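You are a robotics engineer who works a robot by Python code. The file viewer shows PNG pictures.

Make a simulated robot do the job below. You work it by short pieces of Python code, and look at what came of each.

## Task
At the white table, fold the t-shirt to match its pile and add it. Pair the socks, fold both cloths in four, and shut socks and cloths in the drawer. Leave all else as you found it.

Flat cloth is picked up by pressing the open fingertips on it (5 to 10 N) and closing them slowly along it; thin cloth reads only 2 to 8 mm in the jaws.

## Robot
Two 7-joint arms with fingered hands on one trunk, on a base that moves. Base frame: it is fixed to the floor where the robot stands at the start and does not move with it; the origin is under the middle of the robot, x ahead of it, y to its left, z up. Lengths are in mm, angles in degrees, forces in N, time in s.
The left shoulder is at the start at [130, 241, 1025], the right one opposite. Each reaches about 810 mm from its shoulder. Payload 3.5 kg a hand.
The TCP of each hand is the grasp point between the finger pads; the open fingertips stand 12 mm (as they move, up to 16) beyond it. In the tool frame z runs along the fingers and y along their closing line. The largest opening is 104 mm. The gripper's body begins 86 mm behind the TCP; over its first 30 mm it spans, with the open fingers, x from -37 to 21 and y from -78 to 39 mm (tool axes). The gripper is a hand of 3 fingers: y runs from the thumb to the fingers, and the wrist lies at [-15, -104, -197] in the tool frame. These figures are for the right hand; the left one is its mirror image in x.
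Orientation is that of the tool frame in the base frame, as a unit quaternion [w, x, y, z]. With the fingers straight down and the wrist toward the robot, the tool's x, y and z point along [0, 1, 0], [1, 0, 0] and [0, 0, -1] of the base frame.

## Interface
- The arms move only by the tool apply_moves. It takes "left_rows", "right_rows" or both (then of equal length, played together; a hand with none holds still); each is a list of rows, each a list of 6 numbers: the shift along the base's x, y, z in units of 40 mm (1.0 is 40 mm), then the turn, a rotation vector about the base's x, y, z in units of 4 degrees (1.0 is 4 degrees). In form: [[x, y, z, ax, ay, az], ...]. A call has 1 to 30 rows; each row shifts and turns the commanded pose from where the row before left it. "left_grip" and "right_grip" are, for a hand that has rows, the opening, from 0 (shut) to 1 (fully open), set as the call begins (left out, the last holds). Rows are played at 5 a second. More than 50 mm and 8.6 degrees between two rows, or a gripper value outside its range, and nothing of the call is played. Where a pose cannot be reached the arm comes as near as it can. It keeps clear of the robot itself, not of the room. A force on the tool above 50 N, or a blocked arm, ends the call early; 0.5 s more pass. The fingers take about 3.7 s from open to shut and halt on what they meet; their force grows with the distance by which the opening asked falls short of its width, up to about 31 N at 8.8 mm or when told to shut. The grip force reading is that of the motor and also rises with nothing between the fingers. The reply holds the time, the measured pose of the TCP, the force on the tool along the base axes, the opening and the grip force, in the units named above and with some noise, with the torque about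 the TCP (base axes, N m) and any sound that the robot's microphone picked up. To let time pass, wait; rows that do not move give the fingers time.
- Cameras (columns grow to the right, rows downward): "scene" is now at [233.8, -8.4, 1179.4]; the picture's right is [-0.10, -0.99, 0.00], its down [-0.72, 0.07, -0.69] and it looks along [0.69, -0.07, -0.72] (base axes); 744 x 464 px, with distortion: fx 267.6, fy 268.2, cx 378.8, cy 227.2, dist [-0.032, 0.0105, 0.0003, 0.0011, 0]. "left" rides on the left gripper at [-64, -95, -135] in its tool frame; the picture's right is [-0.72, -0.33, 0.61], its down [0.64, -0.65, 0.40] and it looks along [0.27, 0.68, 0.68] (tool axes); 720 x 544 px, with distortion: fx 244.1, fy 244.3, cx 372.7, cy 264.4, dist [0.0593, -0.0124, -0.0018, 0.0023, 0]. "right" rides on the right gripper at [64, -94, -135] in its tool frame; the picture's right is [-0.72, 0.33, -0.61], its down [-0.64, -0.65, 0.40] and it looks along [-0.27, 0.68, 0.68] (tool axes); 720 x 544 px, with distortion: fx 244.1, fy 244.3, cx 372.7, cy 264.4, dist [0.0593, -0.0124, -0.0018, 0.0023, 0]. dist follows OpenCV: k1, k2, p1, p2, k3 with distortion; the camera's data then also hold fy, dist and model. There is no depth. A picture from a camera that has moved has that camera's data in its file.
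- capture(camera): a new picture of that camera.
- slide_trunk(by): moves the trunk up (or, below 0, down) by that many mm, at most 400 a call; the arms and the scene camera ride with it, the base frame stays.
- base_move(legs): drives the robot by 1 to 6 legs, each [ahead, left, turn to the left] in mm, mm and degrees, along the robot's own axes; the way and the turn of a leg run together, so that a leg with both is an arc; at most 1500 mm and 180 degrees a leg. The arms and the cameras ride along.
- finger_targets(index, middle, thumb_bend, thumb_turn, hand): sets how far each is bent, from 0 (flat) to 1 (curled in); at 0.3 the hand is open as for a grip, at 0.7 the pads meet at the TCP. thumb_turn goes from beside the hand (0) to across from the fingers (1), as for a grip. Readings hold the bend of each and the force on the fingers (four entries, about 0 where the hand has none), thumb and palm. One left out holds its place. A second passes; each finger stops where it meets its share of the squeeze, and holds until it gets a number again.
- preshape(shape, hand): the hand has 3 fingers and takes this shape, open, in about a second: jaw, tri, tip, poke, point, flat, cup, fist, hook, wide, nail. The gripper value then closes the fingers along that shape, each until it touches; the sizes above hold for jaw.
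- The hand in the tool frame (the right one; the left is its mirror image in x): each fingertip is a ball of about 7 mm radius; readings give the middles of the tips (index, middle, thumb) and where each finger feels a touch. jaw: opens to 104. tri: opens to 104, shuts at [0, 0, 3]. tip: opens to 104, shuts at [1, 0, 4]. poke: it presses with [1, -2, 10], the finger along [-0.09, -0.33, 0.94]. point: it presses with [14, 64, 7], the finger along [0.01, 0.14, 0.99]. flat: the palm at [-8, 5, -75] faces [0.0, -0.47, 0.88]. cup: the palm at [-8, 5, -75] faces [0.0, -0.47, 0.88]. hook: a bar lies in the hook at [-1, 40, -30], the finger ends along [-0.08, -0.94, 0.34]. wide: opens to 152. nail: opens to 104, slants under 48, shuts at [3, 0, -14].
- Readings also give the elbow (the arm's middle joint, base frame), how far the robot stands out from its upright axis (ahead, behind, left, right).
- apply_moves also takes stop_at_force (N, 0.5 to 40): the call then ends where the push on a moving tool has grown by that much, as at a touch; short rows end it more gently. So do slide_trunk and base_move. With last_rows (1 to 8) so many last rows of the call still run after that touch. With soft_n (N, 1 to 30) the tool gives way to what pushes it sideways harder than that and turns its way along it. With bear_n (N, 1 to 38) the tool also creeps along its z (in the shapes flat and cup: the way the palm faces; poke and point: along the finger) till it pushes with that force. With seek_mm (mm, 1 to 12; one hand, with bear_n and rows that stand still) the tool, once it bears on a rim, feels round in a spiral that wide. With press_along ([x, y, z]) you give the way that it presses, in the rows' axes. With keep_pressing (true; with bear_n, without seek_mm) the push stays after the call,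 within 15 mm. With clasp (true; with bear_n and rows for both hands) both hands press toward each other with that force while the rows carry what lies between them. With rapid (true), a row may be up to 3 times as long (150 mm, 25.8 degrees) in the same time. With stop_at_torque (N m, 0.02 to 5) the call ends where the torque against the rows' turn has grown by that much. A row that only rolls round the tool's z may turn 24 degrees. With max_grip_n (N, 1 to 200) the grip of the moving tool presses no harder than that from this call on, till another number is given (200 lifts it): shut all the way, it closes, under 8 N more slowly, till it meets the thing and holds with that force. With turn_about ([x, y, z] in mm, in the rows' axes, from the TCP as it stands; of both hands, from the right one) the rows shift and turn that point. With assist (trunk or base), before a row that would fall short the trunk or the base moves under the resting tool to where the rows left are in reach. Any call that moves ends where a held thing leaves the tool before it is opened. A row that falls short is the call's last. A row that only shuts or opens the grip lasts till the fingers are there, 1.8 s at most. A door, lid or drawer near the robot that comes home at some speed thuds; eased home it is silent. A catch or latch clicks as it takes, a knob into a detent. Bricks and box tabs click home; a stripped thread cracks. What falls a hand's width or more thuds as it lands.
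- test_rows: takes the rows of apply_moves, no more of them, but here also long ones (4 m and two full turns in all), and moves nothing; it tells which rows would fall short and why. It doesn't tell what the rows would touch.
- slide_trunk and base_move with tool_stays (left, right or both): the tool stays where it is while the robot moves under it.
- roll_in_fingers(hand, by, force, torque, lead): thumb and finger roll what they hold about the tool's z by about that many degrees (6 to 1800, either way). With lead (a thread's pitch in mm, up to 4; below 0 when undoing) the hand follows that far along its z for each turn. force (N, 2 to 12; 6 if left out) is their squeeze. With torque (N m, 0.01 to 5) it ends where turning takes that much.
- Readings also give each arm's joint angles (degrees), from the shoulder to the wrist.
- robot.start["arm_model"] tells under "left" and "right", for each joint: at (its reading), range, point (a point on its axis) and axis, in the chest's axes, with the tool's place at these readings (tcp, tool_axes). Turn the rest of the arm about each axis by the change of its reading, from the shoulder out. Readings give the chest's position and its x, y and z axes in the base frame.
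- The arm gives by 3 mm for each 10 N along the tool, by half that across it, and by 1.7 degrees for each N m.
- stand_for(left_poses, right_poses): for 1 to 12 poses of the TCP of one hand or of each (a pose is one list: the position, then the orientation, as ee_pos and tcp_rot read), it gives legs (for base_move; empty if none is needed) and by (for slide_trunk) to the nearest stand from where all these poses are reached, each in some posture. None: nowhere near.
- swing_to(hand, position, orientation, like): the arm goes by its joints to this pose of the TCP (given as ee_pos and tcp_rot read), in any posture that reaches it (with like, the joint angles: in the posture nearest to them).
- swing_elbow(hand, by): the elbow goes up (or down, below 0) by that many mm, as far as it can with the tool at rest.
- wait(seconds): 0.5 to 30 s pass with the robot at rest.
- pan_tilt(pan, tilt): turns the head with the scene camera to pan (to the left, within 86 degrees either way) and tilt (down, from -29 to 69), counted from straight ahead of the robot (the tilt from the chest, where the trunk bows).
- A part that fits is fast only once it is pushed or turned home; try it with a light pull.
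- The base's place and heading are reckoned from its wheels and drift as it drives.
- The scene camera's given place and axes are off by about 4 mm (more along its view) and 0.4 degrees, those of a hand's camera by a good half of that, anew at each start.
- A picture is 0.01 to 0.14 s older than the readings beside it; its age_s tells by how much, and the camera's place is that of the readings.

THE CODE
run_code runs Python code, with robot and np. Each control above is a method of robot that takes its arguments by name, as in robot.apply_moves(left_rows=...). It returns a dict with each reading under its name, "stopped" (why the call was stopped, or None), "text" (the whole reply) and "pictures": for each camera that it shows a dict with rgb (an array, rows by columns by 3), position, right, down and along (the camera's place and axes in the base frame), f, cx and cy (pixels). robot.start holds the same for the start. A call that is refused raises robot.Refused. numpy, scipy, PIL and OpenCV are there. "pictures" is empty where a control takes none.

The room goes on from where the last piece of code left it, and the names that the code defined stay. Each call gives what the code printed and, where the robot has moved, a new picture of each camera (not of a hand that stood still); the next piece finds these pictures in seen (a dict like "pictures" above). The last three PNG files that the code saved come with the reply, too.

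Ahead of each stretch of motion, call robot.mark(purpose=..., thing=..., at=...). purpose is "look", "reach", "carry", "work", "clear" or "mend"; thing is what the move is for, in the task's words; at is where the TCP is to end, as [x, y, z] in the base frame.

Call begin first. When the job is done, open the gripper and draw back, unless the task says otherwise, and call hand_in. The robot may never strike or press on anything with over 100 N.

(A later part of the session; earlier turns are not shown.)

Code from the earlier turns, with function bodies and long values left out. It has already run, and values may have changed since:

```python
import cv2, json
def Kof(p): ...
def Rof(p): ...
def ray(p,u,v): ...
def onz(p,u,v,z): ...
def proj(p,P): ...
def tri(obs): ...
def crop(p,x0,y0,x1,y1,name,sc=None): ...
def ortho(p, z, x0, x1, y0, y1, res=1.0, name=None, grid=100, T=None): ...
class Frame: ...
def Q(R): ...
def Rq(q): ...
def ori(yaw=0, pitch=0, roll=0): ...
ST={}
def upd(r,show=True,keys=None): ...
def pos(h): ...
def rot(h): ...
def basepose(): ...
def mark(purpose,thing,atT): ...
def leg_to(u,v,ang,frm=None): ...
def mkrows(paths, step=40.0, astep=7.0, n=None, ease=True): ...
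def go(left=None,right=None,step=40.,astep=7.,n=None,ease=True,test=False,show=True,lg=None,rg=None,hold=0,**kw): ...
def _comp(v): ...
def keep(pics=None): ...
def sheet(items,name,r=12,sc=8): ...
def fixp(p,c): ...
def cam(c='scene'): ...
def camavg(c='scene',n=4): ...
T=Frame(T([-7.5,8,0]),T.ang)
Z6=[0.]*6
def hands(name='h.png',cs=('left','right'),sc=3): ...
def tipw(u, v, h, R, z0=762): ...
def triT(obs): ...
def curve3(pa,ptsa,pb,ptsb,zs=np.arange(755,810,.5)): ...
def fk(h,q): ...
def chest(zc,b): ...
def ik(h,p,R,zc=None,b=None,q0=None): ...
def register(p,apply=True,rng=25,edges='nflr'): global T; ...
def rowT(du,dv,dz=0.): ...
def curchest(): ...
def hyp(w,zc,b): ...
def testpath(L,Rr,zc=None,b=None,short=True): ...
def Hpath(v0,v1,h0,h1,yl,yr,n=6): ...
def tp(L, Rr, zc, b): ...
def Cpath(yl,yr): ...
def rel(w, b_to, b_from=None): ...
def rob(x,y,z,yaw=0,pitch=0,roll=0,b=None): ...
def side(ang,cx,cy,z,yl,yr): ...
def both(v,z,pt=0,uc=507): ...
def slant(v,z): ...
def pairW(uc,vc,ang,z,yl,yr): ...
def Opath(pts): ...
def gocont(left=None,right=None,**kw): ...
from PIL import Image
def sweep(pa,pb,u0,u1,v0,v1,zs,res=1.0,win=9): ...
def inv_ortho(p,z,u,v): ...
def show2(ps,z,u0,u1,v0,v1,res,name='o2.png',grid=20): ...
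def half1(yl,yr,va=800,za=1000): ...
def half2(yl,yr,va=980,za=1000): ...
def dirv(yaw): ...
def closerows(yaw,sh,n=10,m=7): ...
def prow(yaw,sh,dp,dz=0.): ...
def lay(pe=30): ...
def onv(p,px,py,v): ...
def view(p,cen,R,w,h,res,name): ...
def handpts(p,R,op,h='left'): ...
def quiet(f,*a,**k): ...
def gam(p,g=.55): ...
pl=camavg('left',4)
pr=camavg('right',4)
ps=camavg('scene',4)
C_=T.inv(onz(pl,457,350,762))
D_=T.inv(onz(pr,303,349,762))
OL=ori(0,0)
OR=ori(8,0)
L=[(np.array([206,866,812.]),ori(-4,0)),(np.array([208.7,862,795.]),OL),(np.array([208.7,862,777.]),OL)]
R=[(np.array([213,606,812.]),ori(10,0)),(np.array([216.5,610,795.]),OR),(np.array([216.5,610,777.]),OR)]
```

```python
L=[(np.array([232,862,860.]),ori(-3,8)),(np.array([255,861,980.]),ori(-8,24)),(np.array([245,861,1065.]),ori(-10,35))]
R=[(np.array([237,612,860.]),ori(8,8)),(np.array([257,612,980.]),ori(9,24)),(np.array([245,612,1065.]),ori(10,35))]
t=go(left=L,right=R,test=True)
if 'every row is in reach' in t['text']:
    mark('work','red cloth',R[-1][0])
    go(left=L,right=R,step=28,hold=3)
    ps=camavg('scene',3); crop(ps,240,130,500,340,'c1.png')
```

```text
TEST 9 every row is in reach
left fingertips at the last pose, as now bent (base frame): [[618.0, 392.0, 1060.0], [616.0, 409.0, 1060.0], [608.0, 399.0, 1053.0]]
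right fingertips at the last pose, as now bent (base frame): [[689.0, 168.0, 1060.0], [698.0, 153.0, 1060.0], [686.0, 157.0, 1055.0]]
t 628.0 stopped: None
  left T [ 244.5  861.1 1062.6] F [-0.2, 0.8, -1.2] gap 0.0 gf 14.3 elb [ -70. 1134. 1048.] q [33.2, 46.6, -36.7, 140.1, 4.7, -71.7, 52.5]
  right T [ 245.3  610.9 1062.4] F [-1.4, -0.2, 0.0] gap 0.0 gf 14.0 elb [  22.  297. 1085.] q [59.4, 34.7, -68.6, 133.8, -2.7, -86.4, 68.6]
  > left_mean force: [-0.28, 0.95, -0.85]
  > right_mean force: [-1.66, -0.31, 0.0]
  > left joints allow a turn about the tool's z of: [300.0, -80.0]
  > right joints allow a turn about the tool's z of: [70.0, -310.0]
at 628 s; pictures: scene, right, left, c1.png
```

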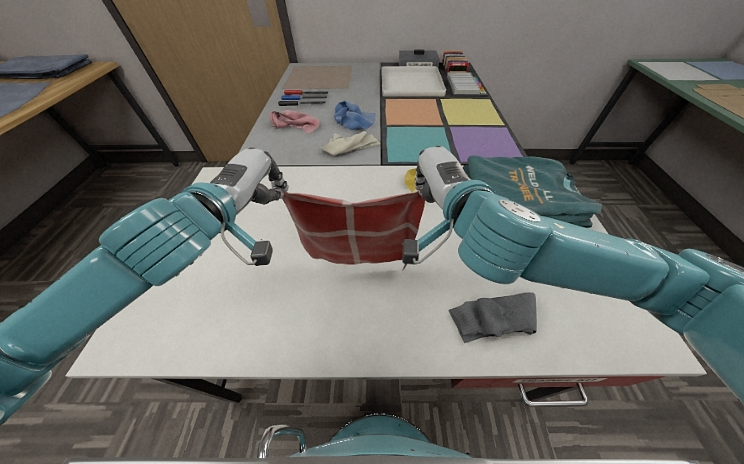

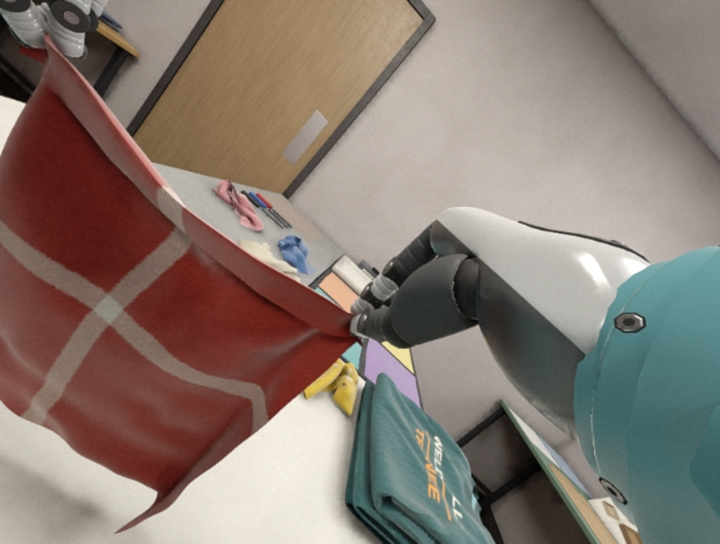

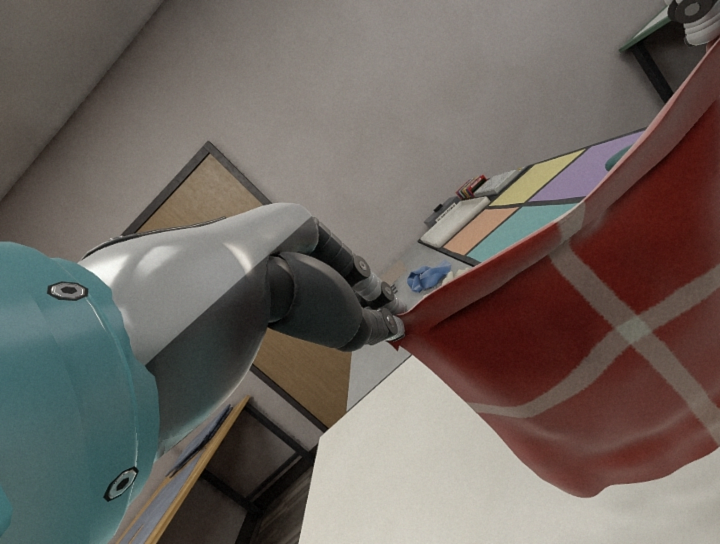

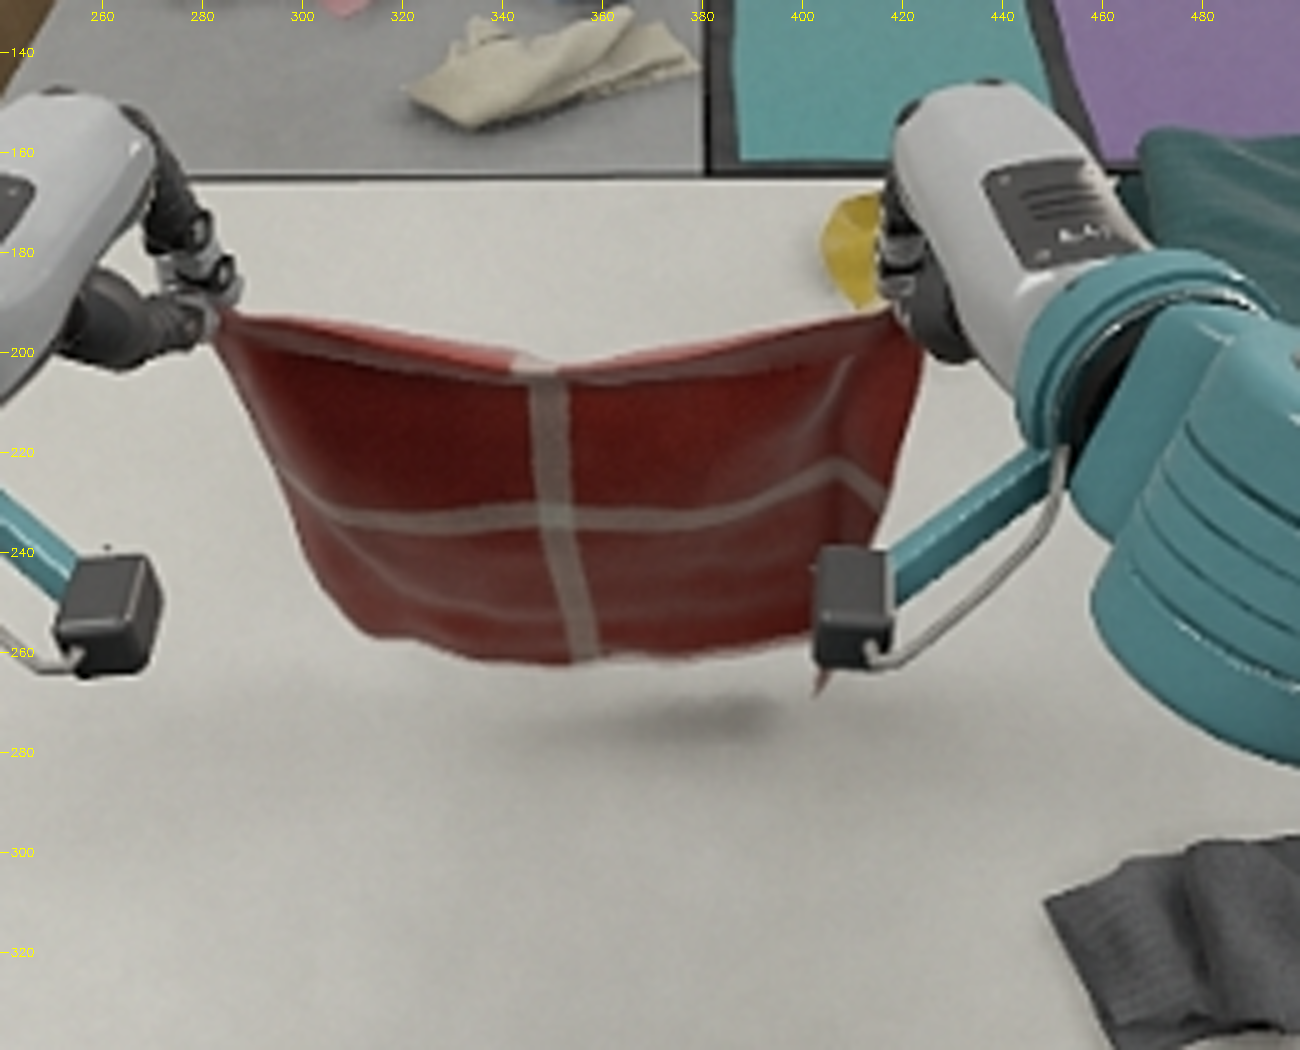

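```python
L=[(np.array([225,867,1058.]),ori(-10,35))]
R=[(np.array([225,603,1058.]),ori(10,35))]
mark('work','red cloth',R[-1][0])
go(left=L,right=R,step=8,hold=3)
ps=camavg('scene',3); crop(ps,240,130,500,340,'c1.png')
```

```text
t 629.7 stopped: None
  left T [ 224.7  865.9 1058. ] F [1.3, -2.8, -1.0] gap 0.0 gf 13.5 elb [ -85. 1144. 1050.] q [29.6, 49.1, -35.6, 143.9, 3.8, -72.2, 54.0]
  right T [ 224.3  604.7 1057.9] F [-2.2, 2.8, -0.4] gap 0.0 gf 14.2 elb [  14.  287. 1083.] q [58.2, 36.8, -70.0, 138.3, -4.1, -88.2, 70.1]
  > left_mean force: [1.21, -2.75, -1.08]
  > right_mean force: [-2.33, 3.22, -0.45]
  > left joints allow a turn about the tool's z of: [300.0, 0.0]
  > right joints allow a turn about the tool's z of: [70.0, -320.0]
at 630 s; pictures: scene, right, left, c1.png
```

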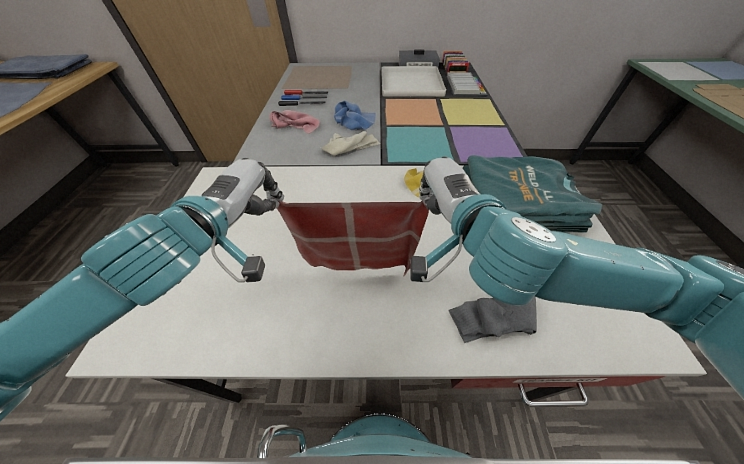

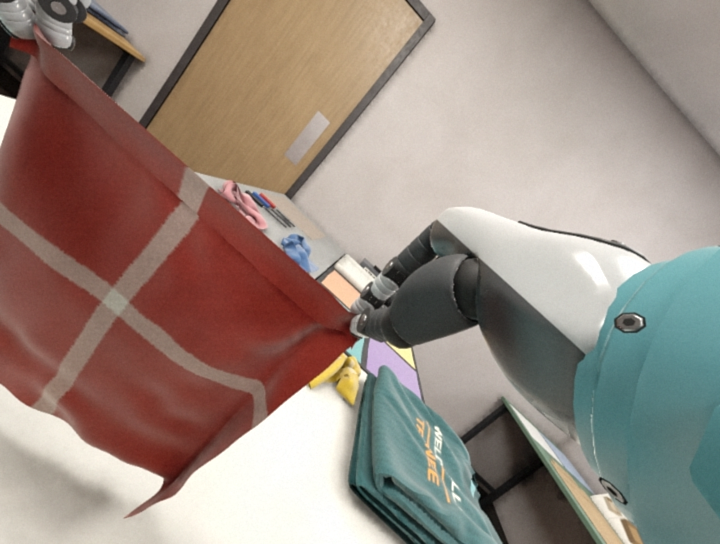

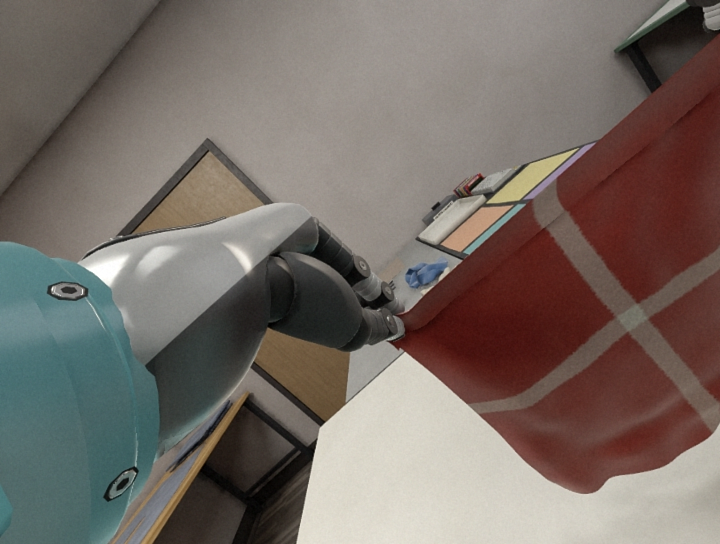

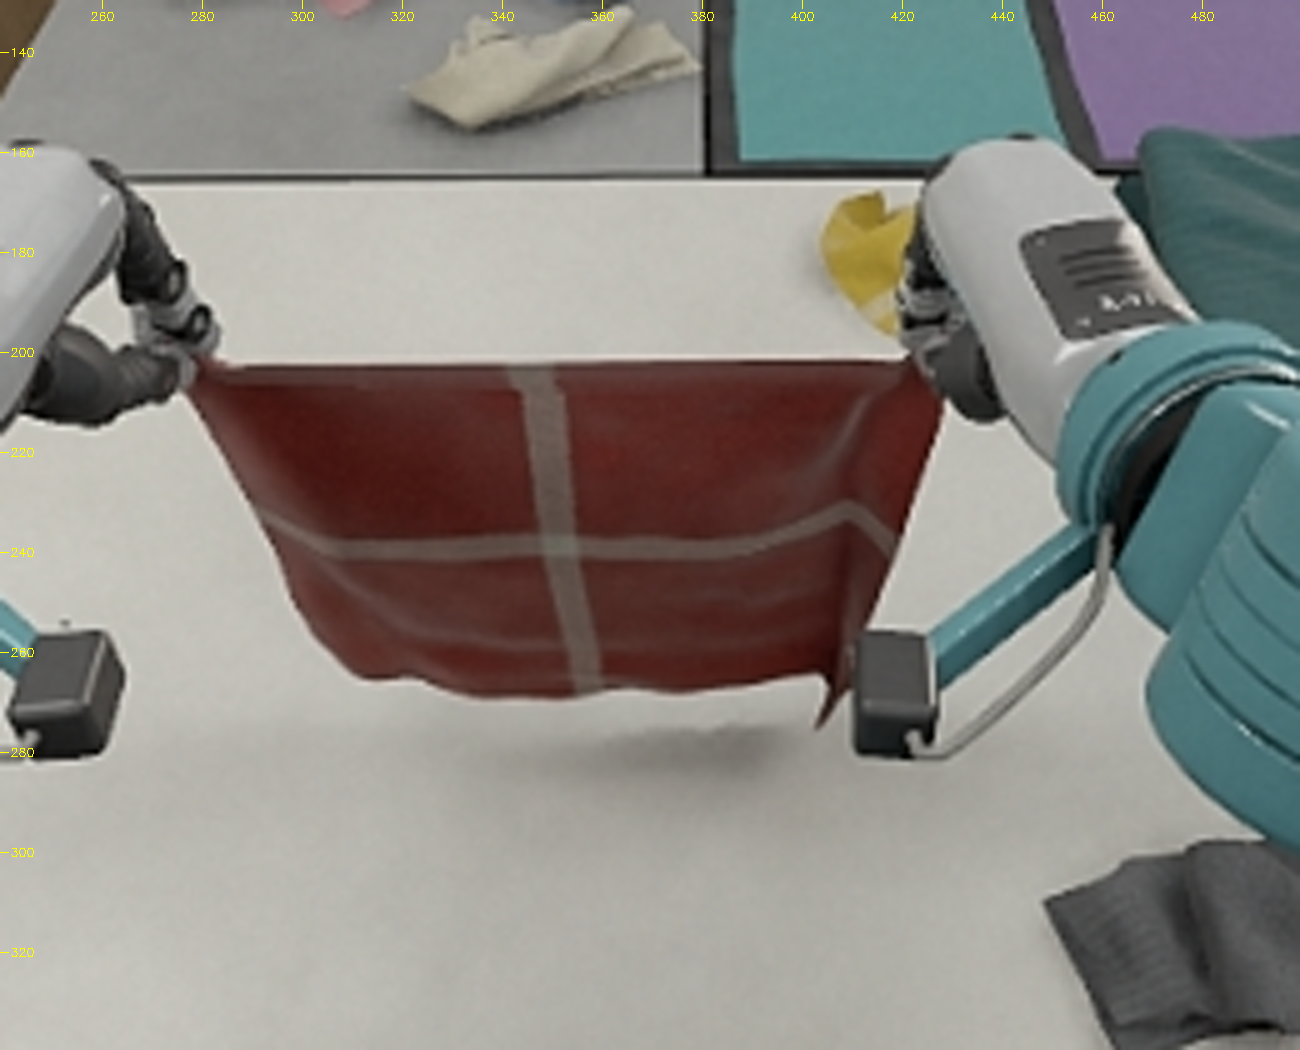

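```python
p0=ps
upd(robot.wait(seconds=10),False)
ps=camavg('scene',3); pl=camavg('left',3); pr=camavg('right',3)
Image.fromarray(cv2.resize(np.vstack([gam(p0,.7)['rgb'][195:290,270:440],gam(ps,.7)['rgb'][195:290,270:440]]),None,fx=6,fy=6,interpolation=cv2.INTER_CUBIC)).save('c1.png')
crop(gam(pl,.7),440,330,720,520,'c2.png'); crop(gam(pr,.8),0,330,330,540,'c3.png')
```

```text
at 644 s; pictures: scene, c1.png, c2.png, c3.png
```

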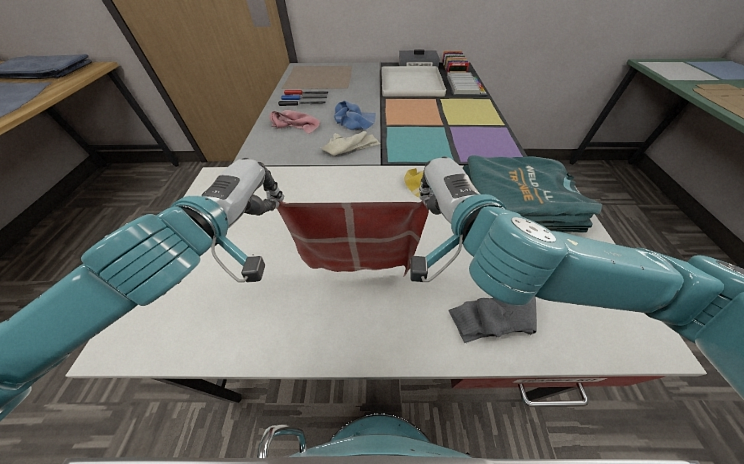

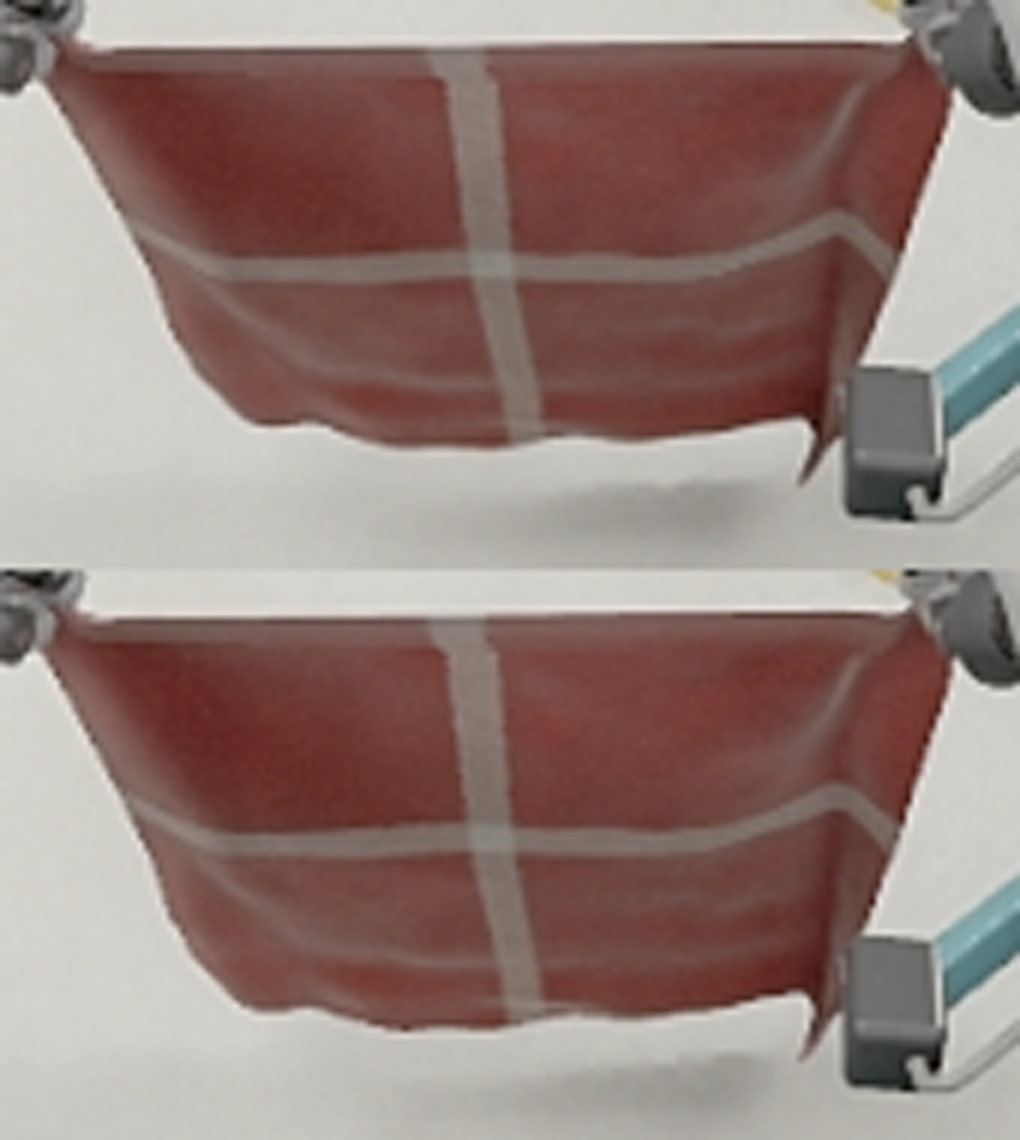

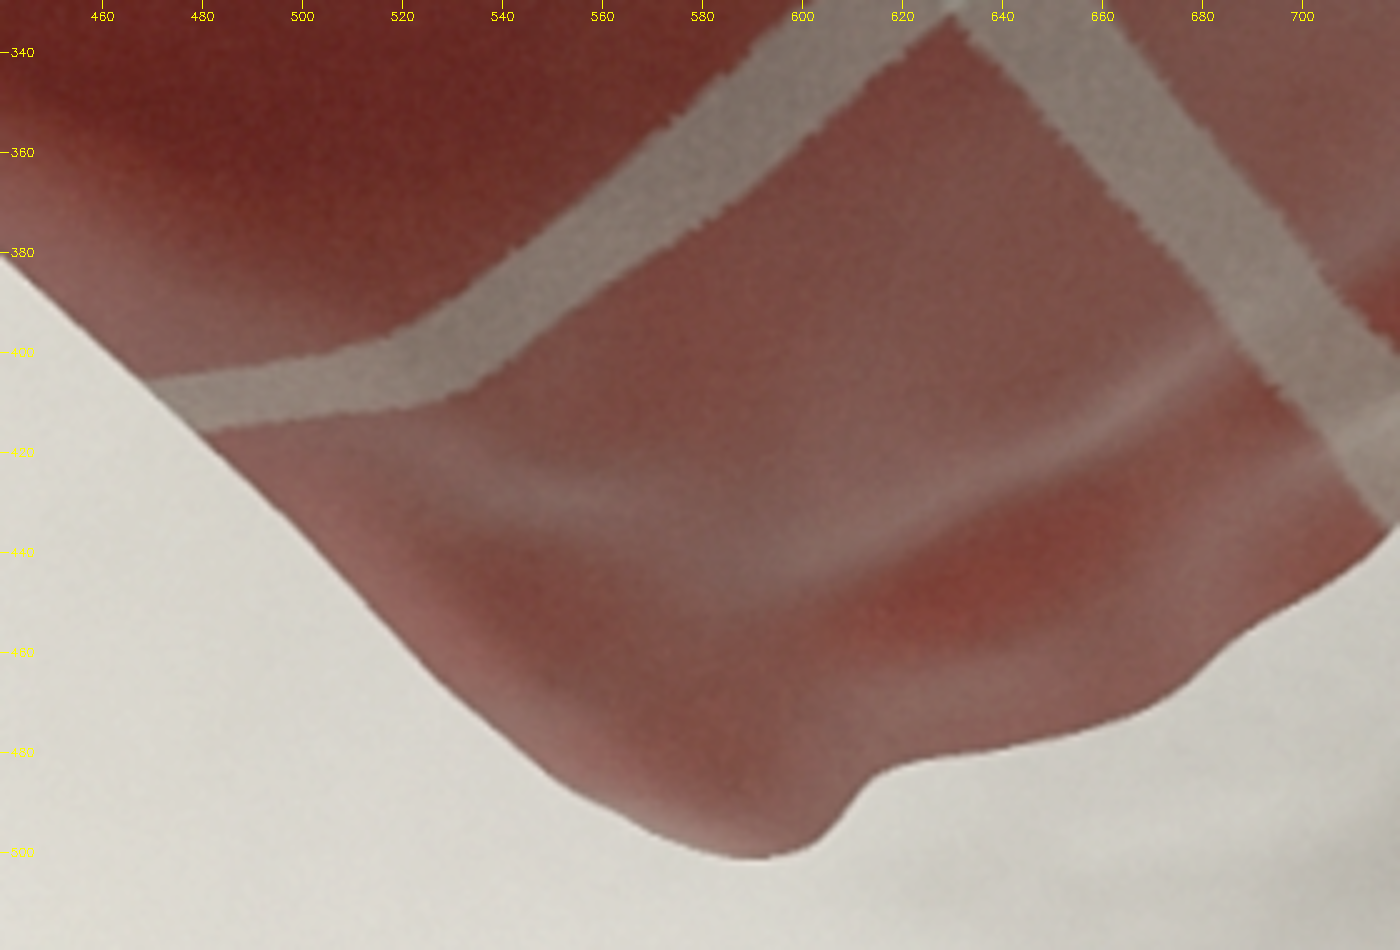

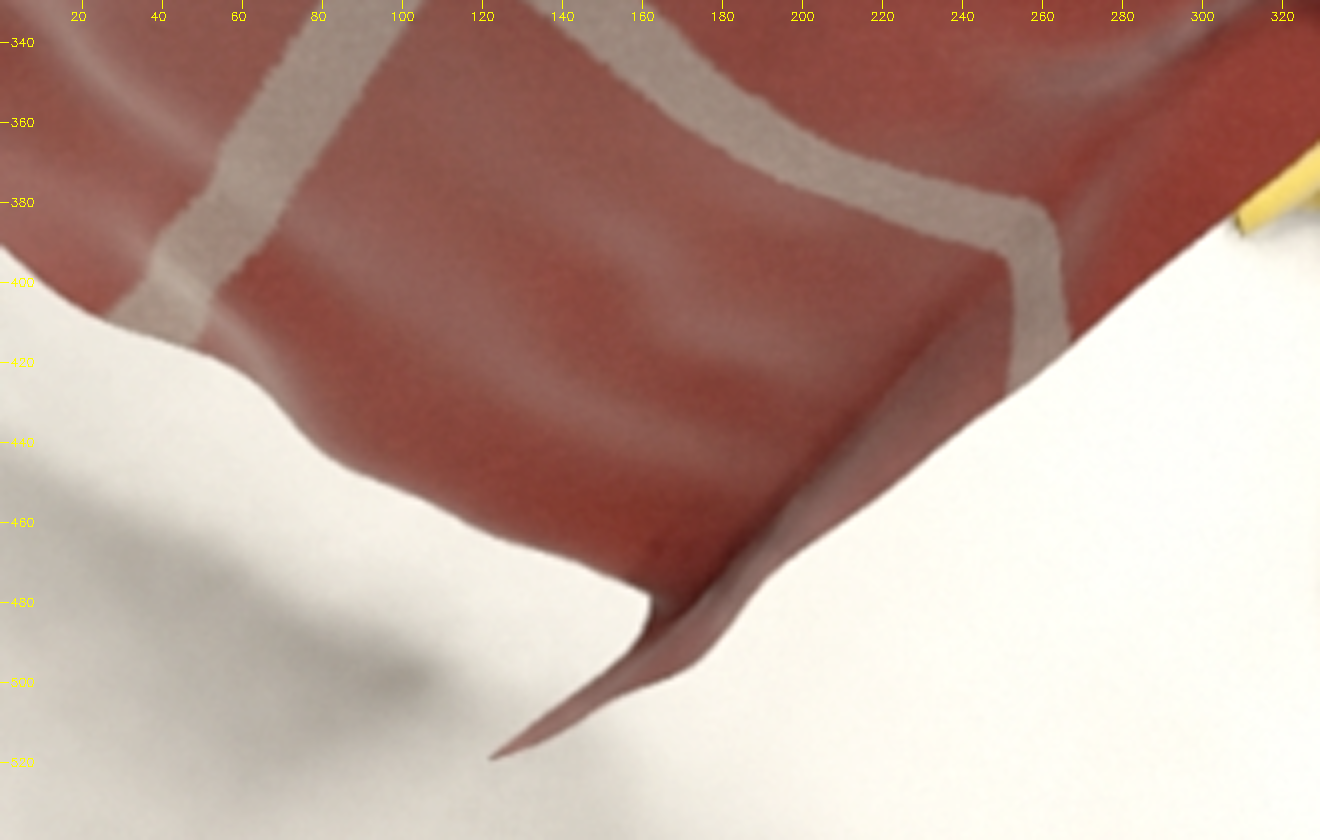

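```python
mark('work','red cloth',pos('right'))
rows=[rowT(55,0,12),rowT(-65,0,-12),rowT(65,0,12),rowT(-65,0,-12),rowT(65,0,12),rowT(-55,0,-12)]+[Z6]*8
t=robot.test_rows(left_rows=rows,right_rows=rows); print(t['text'][:200])
if 'every row is in reach' in t['text']:
    r=upd(robot.apply_moves(left_rows=rows,right_rows=rows,rapid=True))
    p0=ps; ps=camavg('scene',3); pl=camavg('left',3); pr=camavg('right',3)
    Image.fromarray(cv2.resize(np.vstack([gam(p0,.7)['rgb'][195:290,270:440],gam(ps,.7)['rgb'][195:290,270:440]]),None,fx=6,fy=6,interpolation=cv2.INTER_CUBIC)).save('c1.png')
```

```text
left hand would fall short: row 2, 4 (row 2: joint 4 at its end (1 is at the shoulder); short by 10.0 mm and 0.0 degrees; another posture of the arm reaches the last pose; with assist the robot looks
at 644 s; pictures: scene
```

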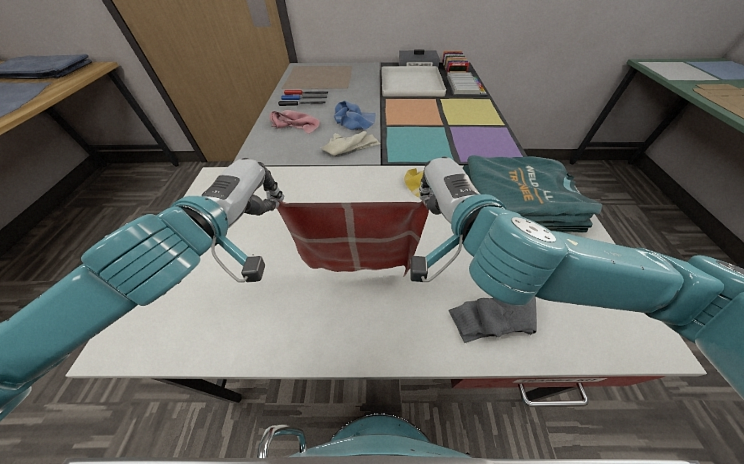

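```python
base=[(80,14),(-65,-10),(65,10),(-65,-10),(65,10),(-78,-14)]
rl=[rowT(a,-2 if i==0 else 0,c) for i,(a,c) in enumerate(base)]+[Z6]*8
rr=[rowT(a,2 if i==0 else 0,c) for i,(a,c) in enumerate(base)]+[Z6]*8
t=robot.test_rows(left_rows=rl,right_rows=rr); print(t['text'][:200])
if 'every row is in reach' in t['text']:
    r=upd(robot.apply_moves(left_rows=rl,right_rows=rr,rapid=True))
    p0=ps; ps=camavg('scene',3); pl=camavg('left',3); pr=camavg('right',3)
    Image.fromarray(cv2.resize(np.vstack([gam(p0,.7)['rgb'][195:290,270:440],gam(ps,.7)['rgb'][195:290,270:440]]),None,fx=6,fy=6,interpolation=cv2.INTER_CUBIC)).save('c1.png')
```

```text
every row is in reach
left fingertips at the last pose, as now bent (base frame): [[599.0, 391.0, 1056.0], [597.0, 408.0, 1054.0], [590.0, 398.0, 1049.0]]
right fingertips at the last pose, as now ben
t 649.7 stopped: None
  left T [ 227.5  864.8 1058.1] F [0.4, -0.7, -1.1] gap 0.0 gf 14.2 elb [ -82. 1142. 1050.] q [30.4, 48.7, -36.0, 143.4, 3.9, -72.4, 53.8]
  right T [ 227.4  605.3 1058.5] F [-1.7, 0.6, -0.3] gap 0.0 gf 14.3 elb [  16.  287. 1084.] q [58.6, 36.6, -70.0, 137.7, -3.7, -88.1, 70.1]
  > left_mean force: [0.23, -0.85, -0.97]
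  > right_mean force: [-2.26, 0.64, -0.14]
  > left joints allow a turn about the tool's z of: [300.0, -80.0]
  > right joints allow a turn about the tool's z of: [70.0, -320.0]
at 650 s; pictures: scene, left, c1.png
```

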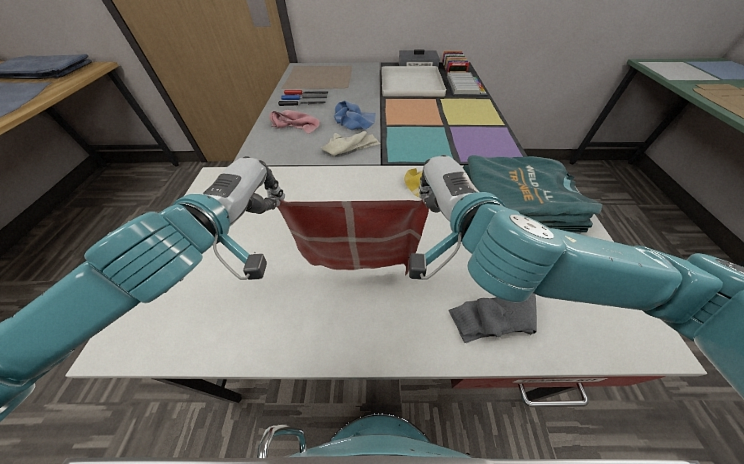

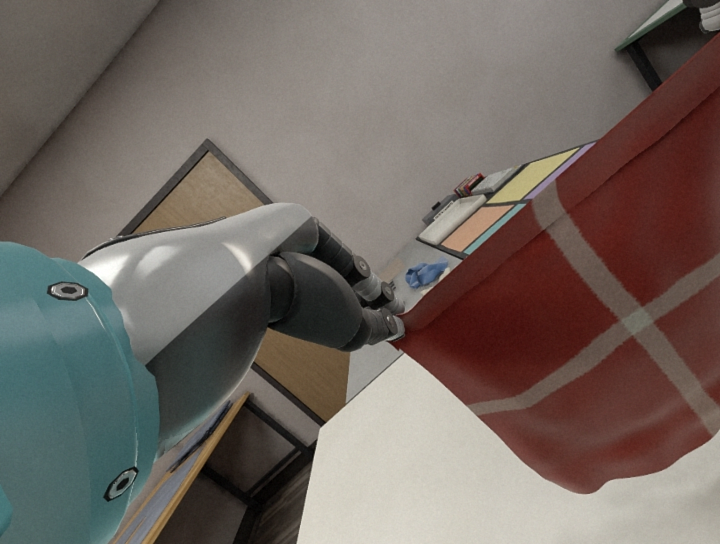

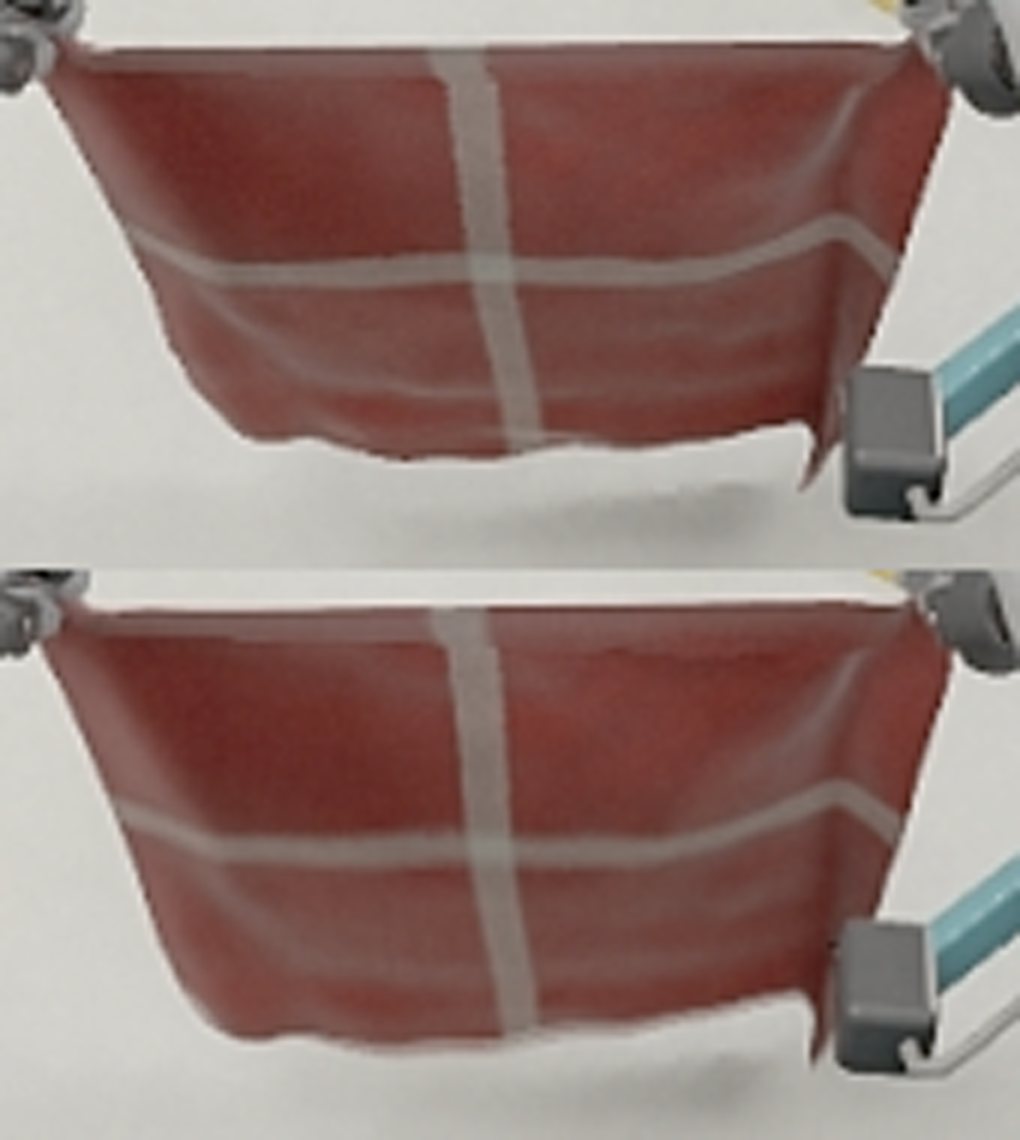

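```python
pts=[(232,30,1045,35,10),(262,14,1012,34,9),(335,0,955,31,8),(420,-4,880,28,8)]
L=[(np.array([u,865+dv,z],float),ori(-y,p)) for u,dv,z,p,y in pts]
R=[(np.array([u,605+dv,z],float),ori(y,p)) for u,dv,z,p,y in pts]
t=go(left=L,right=R,test=True)
if 'every row is in reach' in t['text']:
    mark('work','red cloth',R[-1][0])
    go(left=L,right=R,step=24,hold=2)
    ps=camavg('scene',3); show2([gam(ps,.75)],762,150,500,560,940,.4,'o.png',grid=50)
```

```text
TEST 9 every row is in reach
left fingertips at the last pose, as now bent (base frame): [[783.0, 445.0, 877.0], [781.0, 462.0, 876.0], [774.0, 452.0, 871.0]]
right fingertips at the last pose, as now bent (base frame): [[859.0, 208.0, 877.0], [867.0, 195.0, 877.0], [854.0, 198.0, 872.0]]
t 656.0 stopped: None
  left T [419.1 860.8 879.9] F [0.1, -0.7, -0.9] gap 0.0 gf 14.1 elb [  -6. 1038. 1021.] q [43.0, 25.5, -45.5, 77.8, 1.5, -35.3, 46.2]
  right T [419.6 601.  879.7] F [-2.1, 1.1, 0.1] gap 0.0 gf 13.8 elb [  43.  370. 1061.] q [58.4, 19.7, -72.8, 72.1, -5.7, -42.7, 74.0]
  > left_mean force: [0.53, -0.8, -0.8]
  > right_mean force: [-1.89, 1.2, 0.14]
  > left joints allow a turn about the tool's z of: [30.0, -120.0]
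  > right joints allow a turn about the tool's z of: [90.0, -90.0]
at 656 s; pictures: scene, right, left, o.png
```

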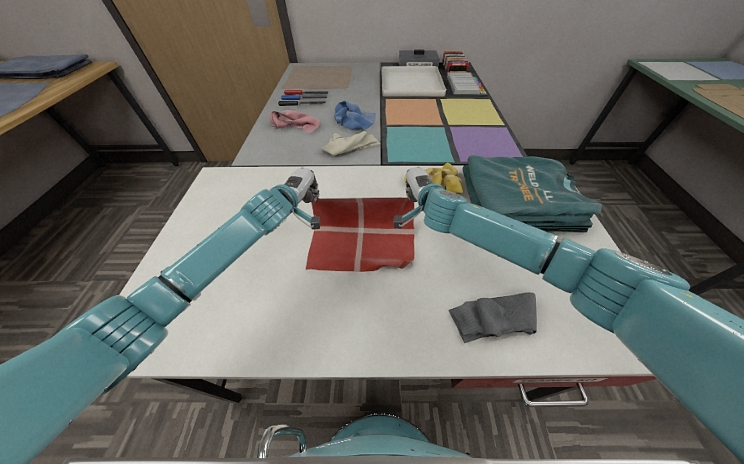

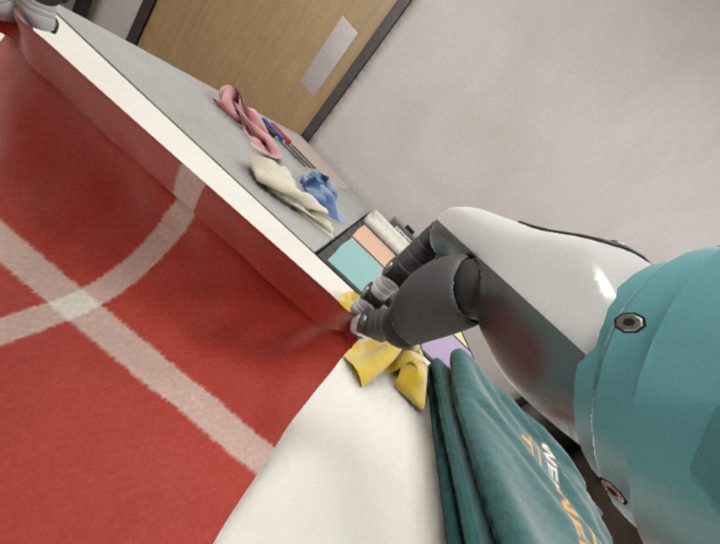

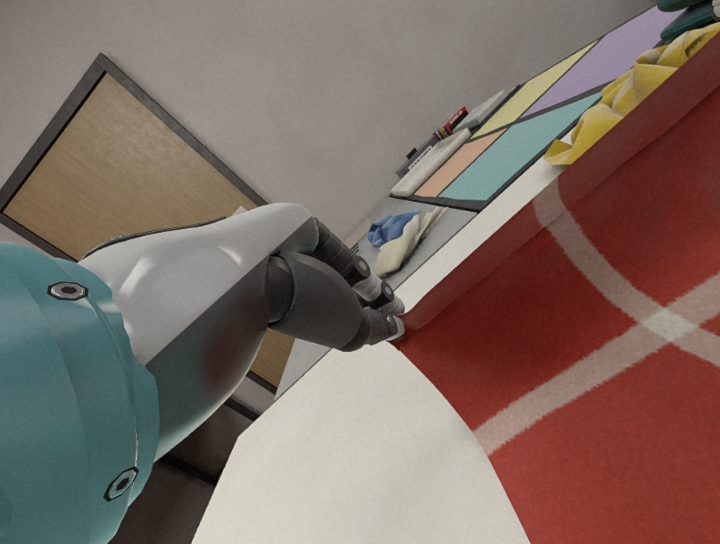

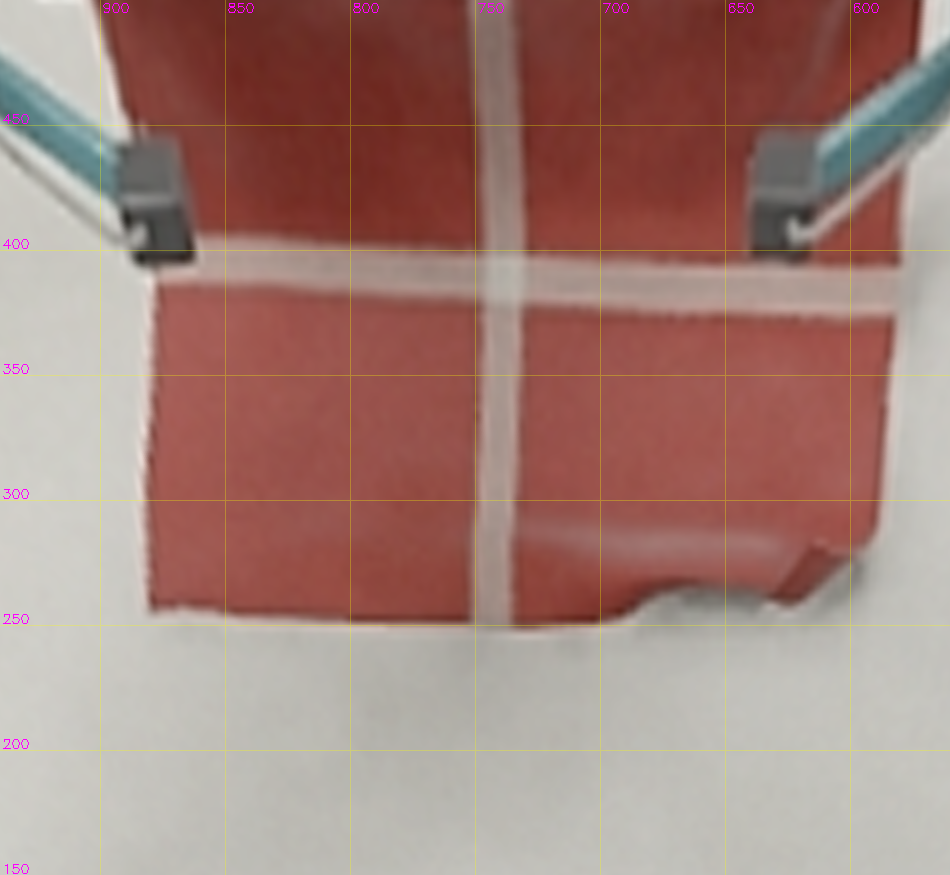

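```python
pts=[(-15,864,18,6),(-63,838,2,5),(-95,808,-16,5)]
L=[(np.array([391+du,862,z],float),ori(-y,p)) for du,z,p,y in pts]
R=[(np.array([382+du,603,z],float),ori(y,p)) for du,z,p,y in pts]
t=go(left=L,right=R,test=True)
if 'every row is in reach' in t['text']:
    mark('work','red cloth',R[-1][0])
    go(left=L,right=R,step=18,astep=6,hold=2)
    ps=camavg('scene',3); show2([gam(ps,.75)],764,200,450,560,940,.4,'o.png',grid=50)
```

```text
TEST 8 every row is in reach
left fingertips at the last pose, as now bent (base frame): [[664.0, 409.0, 805.0], [660.0, 425.0, 804.0], [652.0, 414.0, 806.0]]
right fingertips at the last pose, as now bent (base frame): [[730.0, 169.0, 804.0], [737.0, 156.0, 804.0], [724.0, 159.0, 807.0]]
t 662.1 stopped: None
  left T [296.7 861.9 807.8] F [-0.3, -1.4, 0.3] gap 0.0 gf 13.3 elb [  16. 1031. 1038.] q [49.1, 24.5, -51.3, 76.3, 35.2, -73.6, 33.1]
  right T [287.1 603.1 808. ] F [-1.0, 1.8, 0.6] gap 0.0 gf 14.2 elb [  55.  382. 1074.] q [62.1, 17.3, -75.6, 72.3, 41.8, -69.5, 51.1]
  > left_mean force: [-0.42, -1.25, 0.03]
  > right_mean force: [-0.44, 1.46, 0.8]
  > left joints allow a turn about the tool's z of: [70.0, -80.0]
  > right joints allow a turn about the tool's z of: [60.0, -70.0]
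at 662 s; pictures: scene, right, left, o.png
```

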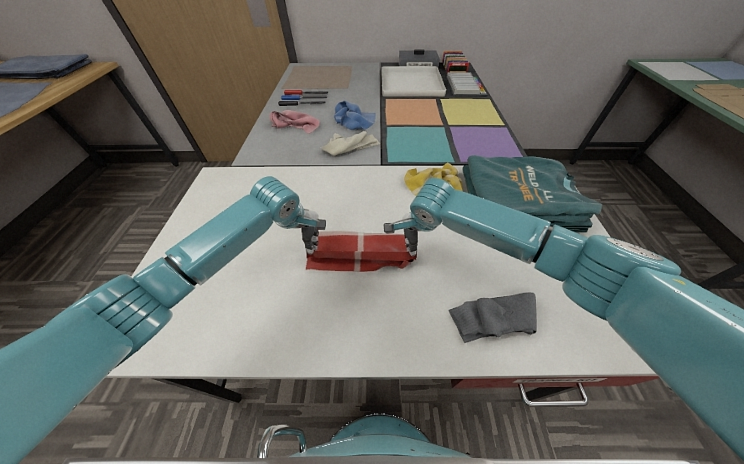

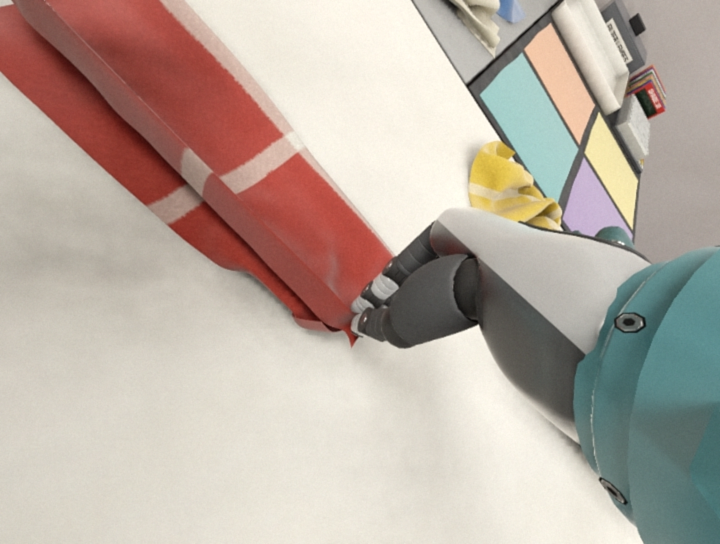

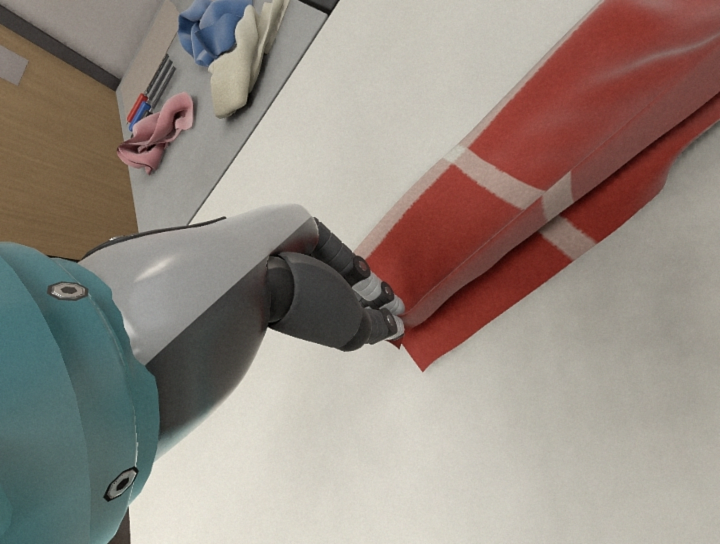

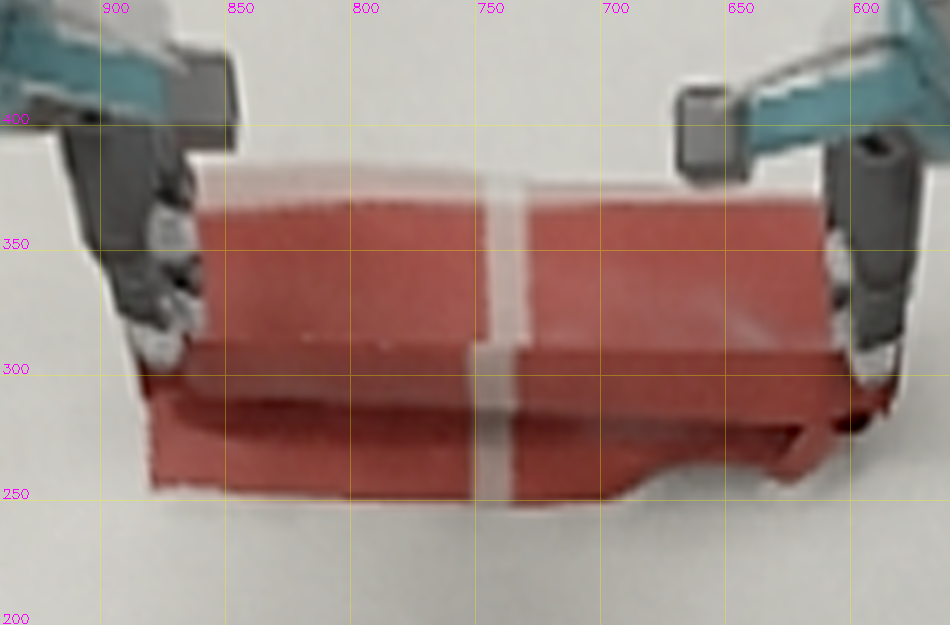

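```python
pl=camavg('left',4); pr=camavg('right',4)
crop(gam(pl,.75),500,140,640,270,'c2.png'); crop(gam(pr,.8),130,120,270,240,'c3.png'); crop(gam(pr,.8),220,240,400,360,'c1.png')
```

```text
at 664 s; pictures: c2.png, c3.png, c1.png
```

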